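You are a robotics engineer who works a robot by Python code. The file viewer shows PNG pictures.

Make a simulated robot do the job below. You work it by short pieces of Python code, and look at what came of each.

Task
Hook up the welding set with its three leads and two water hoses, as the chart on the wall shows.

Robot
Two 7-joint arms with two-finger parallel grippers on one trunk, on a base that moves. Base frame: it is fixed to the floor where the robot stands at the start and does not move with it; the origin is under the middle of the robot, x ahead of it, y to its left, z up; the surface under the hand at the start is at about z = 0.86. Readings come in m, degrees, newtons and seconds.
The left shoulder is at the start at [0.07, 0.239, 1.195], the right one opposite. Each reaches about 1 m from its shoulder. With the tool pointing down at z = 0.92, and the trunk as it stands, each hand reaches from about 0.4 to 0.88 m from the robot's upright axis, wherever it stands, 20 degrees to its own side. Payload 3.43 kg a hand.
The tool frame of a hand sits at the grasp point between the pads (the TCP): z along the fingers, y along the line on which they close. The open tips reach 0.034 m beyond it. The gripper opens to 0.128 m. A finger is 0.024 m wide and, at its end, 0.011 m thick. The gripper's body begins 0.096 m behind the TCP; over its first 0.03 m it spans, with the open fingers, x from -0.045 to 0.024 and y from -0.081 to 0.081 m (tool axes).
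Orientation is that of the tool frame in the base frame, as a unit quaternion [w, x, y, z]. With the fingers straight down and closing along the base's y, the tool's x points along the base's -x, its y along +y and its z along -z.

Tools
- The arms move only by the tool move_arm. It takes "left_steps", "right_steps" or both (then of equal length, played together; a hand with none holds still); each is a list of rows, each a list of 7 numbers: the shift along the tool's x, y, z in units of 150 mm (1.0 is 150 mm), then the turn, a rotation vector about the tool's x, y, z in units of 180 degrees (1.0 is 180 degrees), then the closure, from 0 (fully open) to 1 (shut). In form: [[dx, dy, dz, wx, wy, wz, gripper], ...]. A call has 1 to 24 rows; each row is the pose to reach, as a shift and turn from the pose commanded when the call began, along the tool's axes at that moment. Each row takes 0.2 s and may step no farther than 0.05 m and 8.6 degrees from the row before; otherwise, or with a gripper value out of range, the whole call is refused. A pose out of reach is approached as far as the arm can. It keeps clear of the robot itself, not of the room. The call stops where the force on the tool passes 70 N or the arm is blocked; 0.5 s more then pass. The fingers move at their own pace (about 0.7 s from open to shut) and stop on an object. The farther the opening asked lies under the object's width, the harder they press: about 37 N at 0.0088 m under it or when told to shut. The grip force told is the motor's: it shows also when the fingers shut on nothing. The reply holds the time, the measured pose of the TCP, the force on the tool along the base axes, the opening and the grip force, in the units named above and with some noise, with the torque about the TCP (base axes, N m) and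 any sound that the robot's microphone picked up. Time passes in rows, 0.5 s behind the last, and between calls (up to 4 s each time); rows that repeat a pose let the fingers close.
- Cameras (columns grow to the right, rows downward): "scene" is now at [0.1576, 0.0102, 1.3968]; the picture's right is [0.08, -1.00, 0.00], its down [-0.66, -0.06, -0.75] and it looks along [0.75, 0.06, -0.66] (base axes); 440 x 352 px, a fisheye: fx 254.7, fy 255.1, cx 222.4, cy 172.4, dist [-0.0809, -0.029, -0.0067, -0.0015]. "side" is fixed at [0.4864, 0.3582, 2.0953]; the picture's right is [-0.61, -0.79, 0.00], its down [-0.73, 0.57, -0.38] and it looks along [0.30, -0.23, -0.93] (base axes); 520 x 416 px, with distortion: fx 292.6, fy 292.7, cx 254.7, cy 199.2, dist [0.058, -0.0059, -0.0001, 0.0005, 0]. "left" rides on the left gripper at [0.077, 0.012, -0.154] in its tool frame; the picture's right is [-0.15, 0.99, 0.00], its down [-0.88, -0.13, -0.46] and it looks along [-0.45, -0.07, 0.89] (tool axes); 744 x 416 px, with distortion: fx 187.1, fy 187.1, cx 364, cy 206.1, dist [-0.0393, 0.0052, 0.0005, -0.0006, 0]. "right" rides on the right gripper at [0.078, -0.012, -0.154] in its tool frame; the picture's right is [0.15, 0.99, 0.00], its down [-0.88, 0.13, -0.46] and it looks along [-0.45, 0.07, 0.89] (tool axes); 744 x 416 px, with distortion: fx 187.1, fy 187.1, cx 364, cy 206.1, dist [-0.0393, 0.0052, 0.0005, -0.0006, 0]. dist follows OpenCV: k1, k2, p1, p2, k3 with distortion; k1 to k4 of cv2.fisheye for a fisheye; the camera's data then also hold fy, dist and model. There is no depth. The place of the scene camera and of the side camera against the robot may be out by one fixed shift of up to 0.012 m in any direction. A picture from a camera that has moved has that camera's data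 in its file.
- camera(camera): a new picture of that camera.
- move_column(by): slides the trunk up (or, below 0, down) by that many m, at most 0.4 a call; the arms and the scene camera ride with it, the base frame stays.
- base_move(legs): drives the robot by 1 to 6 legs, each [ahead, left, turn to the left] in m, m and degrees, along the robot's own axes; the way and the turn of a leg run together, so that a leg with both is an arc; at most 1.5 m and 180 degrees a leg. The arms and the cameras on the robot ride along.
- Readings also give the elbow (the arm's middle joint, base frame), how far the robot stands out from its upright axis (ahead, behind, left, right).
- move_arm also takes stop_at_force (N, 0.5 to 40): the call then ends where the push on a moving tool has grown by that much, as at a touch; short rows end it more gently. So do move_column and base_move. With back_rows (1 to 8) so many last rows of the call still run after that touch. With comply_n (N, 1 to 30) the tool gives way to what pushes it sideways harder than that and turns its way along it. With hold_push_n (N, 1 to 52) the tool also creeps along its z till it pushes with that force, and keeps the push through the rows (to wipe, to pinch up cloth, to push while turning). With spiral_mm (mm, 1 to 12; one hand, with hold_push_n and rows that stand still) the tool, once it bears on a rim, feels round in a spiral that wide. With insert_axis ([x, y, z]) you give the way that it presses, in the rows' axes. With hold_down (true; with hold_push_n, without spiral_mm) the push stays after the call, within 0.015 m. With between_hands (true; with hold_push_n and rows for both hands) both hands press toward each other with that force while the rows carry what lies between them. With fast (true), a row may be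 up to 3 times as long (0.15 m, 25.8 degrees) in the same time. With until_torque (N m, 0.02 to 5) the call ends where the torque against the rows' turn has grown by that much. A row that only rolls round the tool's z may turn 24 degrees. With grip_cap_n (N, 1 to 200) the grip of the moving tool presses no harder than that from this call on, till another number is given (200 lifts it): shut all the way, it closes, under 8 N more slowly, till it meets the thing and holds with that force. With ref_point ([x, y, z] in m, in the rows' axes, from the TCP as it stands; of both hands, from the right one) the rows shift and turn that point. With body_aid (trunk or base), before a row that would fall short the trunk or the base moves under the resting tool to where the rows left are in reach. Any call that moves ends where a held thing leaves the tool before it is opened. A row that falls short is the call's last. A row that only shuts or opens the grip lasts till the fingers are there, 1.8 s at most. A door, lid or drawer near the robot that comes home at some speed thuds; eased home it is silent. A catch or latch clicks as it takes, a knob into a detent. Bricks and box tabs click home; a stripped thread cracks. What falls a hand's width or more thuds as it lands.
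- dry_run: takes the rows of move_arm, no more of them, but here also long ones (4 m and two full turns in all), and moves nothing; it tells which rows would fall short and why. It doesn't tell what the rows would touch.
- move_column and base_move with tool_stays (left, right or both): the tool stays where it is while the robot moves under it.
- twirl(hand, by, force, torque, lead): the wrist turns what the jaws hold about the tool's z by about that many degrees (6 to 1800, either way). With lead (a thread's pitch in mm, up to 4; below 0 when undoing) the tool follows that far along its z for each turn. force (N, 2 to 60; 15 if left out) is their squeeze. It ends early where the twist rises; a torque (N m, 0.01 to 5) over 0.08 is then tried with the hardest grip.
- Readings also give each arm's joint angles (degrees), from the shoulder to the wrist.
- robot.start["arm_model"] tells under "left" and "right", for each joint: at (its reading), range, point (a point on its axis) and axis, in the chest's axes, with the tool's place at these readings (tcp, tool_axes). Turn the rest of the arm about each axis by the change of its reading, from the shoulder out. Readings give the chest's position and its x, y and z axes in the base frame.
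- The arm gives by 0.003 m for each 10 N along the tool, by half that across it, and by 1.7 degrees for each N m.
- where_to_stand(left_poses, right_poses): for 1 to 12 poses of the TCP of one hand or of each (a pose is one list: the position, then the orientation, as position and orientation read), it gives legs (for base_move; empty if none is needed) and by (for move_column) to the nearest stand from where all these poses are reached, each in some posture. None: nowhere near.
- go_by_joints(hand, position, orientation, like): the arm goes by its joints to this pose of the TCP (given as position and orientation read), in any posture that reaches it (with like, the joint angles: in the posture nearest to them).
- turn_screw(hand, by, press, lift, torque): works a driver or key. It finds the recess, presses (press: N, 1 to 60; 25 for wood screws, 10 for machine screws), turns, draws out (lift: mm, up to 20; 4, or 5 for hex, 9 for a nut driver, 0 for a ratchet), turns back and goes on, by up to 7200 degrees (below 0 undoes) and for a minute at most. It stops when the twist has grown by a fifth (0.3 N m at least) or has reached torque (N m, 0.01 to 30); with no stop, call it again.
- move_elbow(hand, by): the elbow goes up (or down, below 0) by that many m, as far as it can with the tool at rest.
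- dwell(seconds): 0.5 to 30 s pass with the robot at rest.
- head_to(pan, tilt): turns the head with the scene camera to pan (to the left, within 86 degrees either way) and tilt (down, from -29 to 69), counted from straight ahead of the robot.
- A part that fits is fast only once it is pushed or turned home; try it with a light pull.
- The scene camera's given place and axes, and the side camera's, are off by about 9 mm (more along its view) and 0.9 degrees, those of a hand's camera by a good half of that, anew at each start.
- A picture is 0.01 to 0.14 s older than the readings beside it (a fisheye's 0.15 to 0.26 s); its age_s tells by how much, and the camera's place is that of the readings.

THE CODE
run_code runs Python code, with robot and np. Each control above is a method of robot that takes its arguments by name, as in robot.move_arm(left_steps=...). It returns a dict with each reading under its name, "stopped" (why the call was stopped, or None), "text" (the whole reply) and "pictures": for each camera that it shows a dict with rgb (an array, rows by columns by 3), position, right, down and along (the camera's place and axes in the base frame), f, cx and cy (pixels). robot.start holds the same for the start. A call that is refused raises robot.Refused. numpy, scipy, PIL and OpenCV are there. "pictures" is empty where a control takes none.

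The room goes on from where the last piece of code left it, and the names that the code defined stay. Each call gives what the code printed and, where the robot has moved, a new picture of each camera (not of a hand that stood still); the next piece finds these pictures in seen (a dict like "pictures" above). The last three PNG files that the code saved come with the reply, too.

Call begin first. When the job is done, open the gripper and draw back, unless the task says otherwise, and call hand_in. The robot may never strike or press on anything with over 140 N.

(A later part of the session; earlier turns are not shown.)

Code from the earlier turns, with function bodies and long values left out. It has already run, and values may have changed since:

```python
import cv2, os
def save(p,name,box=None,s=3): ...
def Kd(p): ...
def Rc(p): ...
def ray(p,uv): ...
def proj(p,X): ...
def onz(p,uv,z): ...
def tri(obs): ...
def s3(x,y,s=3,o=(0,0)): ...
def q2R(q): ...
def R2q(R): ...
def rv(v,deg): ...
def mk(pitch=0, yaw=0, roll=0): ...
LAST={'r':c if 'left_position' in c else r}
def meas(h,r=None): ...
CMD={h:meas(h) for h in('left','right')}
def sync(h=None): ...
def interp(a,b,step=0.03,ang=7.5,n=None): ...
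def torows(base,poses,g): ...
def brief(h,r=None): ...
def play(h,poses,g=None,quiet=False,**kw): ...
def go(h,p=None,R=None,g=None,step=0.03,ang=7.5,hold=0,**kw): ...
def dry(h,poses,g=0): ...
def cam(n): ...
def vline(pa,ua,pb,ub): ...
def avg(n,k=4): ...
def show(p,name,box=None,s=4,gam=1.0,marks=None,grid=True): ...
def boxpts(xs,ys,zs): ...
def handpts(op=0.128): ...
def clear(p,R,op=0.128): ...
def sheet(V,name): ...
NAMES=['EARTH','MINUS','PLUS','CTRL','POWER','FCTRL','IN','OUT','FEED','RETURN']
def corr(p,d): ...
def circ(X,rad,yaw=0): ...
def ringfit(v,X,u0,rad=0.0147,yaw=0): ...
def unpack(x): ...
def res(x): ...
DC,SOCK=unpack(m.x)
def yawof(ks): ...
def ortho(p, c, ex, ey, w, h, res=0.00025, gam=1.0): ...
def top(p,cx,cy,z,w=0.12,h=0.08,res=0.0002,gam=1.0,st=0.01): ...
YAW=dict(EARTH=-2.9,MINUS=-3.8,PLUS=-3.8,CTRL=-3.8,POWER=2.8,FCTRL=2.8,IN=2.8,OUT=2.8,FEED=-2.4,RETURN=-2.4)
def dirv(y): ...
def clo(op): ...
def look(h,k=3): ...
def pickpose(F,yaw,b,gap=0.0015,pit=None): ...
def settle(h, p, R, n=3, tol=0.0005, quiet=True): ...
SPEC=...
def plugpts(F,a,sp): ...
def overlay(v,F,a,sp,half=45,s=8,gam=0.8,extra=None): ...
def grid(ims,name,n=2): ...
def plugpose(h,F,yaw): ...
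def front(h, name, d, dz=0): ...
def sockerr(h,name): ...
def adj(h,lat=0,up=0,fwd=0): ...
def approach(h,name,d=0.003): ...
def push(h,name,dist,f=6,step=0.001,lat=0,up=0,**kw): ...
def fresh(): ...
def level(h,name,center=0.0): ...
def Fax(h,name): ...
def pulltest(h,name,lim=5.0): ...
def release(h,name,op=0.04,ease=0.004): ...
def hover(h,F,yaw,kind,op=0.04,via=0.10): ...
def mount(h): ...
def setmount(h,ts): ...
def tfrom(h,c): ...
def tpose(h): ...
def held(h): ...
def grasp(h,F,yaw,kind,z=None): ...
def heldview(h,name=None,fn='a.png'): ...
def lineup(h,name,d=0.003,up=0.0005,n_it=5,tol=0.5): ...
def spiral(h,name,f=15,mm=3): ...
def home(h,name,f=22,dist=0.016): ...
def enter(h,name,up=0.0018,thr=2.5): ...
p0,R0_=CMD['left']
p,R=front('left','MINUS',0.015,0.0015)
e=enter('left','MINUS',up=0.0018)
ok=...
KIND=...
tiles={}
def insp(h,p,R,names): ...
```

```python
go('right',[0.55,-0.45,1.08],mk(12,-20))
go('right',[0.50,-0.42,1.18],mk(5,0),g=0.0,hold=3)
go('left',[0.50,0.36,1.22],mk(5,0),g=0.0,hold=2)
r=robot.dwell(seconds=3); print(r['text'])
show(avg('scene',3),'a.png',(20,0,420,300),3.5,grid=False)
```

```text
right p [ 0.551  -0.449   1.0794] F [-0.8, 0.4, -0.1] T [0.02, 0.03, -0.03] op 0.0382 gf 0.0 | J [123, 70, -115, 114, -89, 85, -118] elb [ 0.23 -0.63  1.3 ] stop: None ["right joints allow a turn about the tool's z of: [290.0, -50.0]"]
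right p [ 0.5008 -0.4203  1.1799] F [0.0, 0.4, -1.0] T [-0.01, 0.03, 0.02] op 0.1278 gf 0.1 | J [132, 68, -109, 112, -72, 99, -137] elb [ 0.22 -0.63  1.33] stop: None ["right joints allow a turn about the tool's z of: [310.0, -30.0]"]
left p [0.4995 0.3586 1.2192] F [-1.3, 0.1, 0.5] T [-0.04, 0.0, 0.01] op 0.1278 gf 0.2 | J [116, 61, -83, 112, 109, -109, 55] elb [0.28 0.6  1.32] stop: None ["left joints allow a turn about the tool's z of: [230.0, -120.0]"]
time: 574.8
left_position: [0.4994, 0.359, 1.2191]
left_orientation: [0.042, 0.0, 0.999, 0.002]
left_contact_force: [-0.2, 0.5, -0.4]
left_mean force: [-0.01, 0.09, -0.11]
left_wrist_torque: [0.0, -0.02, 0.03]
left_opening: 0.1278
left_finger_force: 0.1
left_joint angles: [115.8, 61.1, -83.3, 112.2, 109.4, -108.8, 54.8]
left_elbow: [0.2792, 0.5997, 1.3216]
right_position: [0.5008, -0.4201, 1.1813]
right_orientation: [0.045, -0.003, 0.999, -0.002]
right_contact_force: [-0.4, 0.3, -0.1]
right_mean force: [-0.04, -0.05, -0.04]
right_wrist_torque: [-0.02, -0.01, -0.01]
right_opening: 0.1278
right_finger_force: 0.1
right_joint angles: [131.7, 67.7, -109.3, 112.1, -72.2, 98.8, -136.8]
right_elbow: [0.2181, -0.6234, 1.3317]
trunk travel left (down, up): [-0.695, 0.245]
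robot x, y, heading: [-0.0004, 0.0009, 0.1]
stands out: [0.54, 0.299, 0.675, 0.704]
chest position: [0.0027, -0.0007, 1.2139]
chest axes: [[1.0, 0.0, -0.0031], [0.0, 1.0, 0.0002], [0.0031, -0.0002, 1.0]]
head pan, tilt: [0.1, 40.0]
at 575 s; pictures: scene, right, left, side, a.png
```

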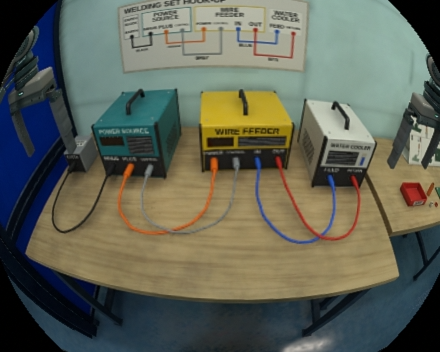

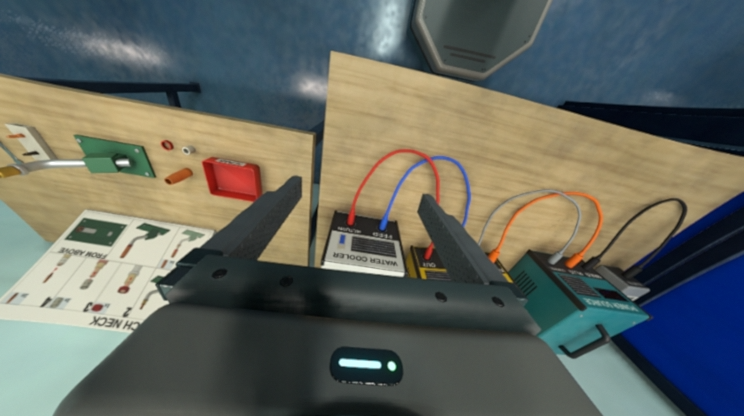

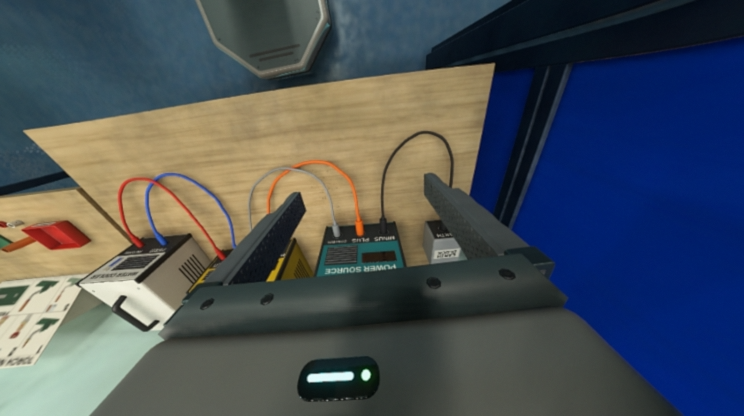

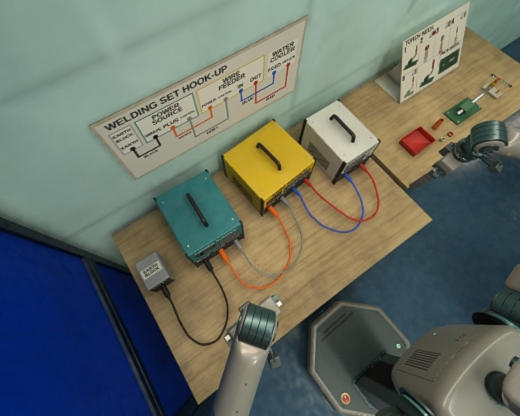

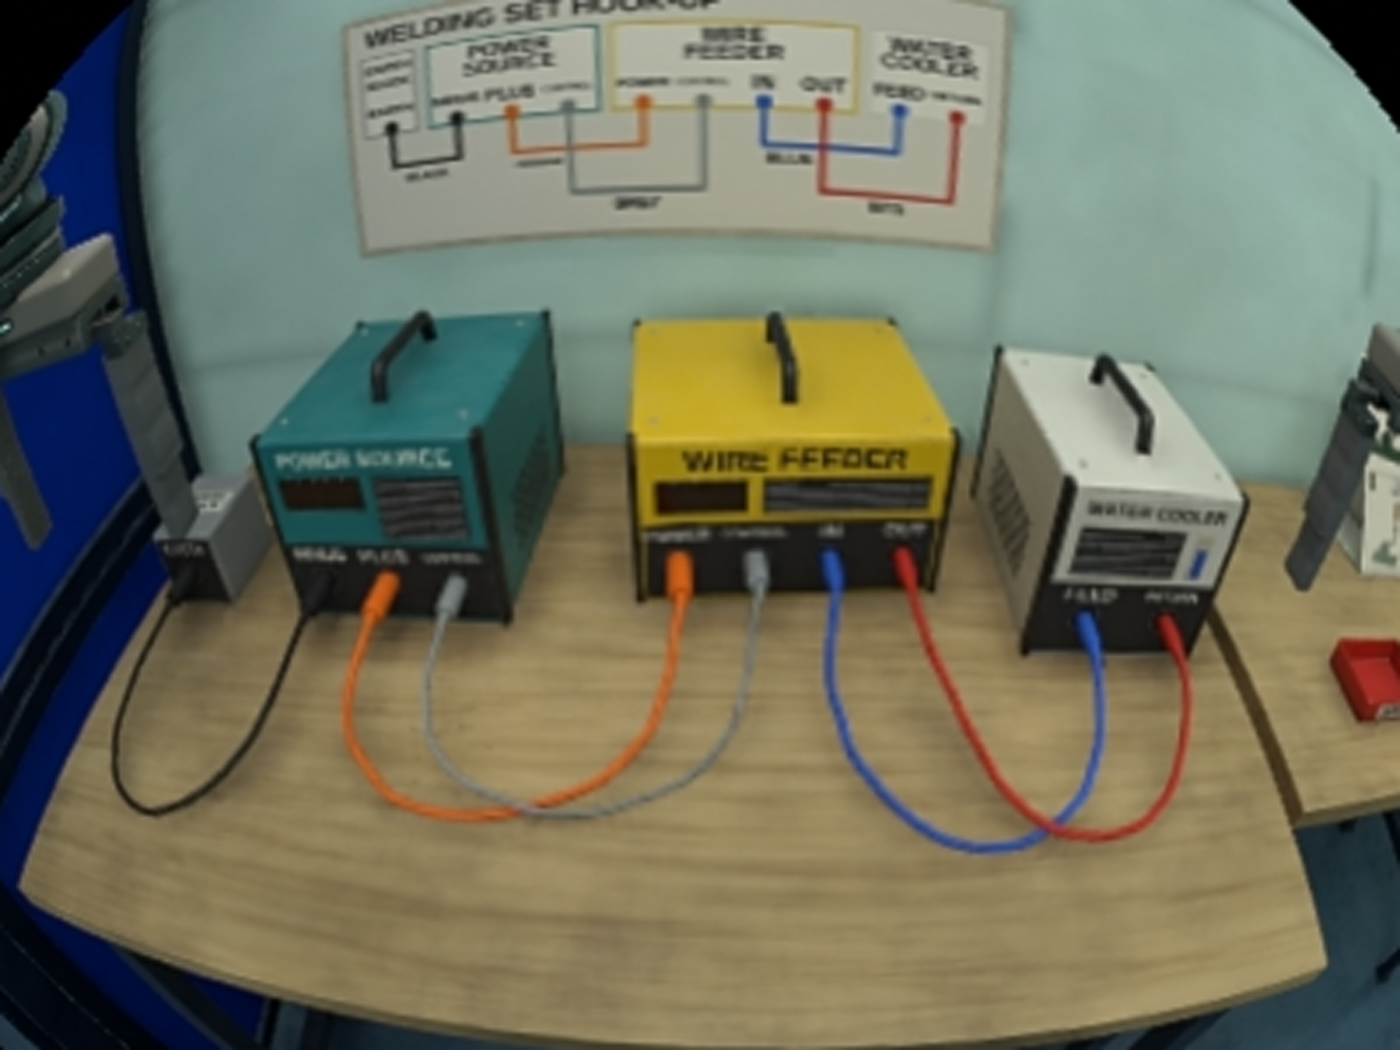

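Request:
hand_in()

```text
Handed in.
```

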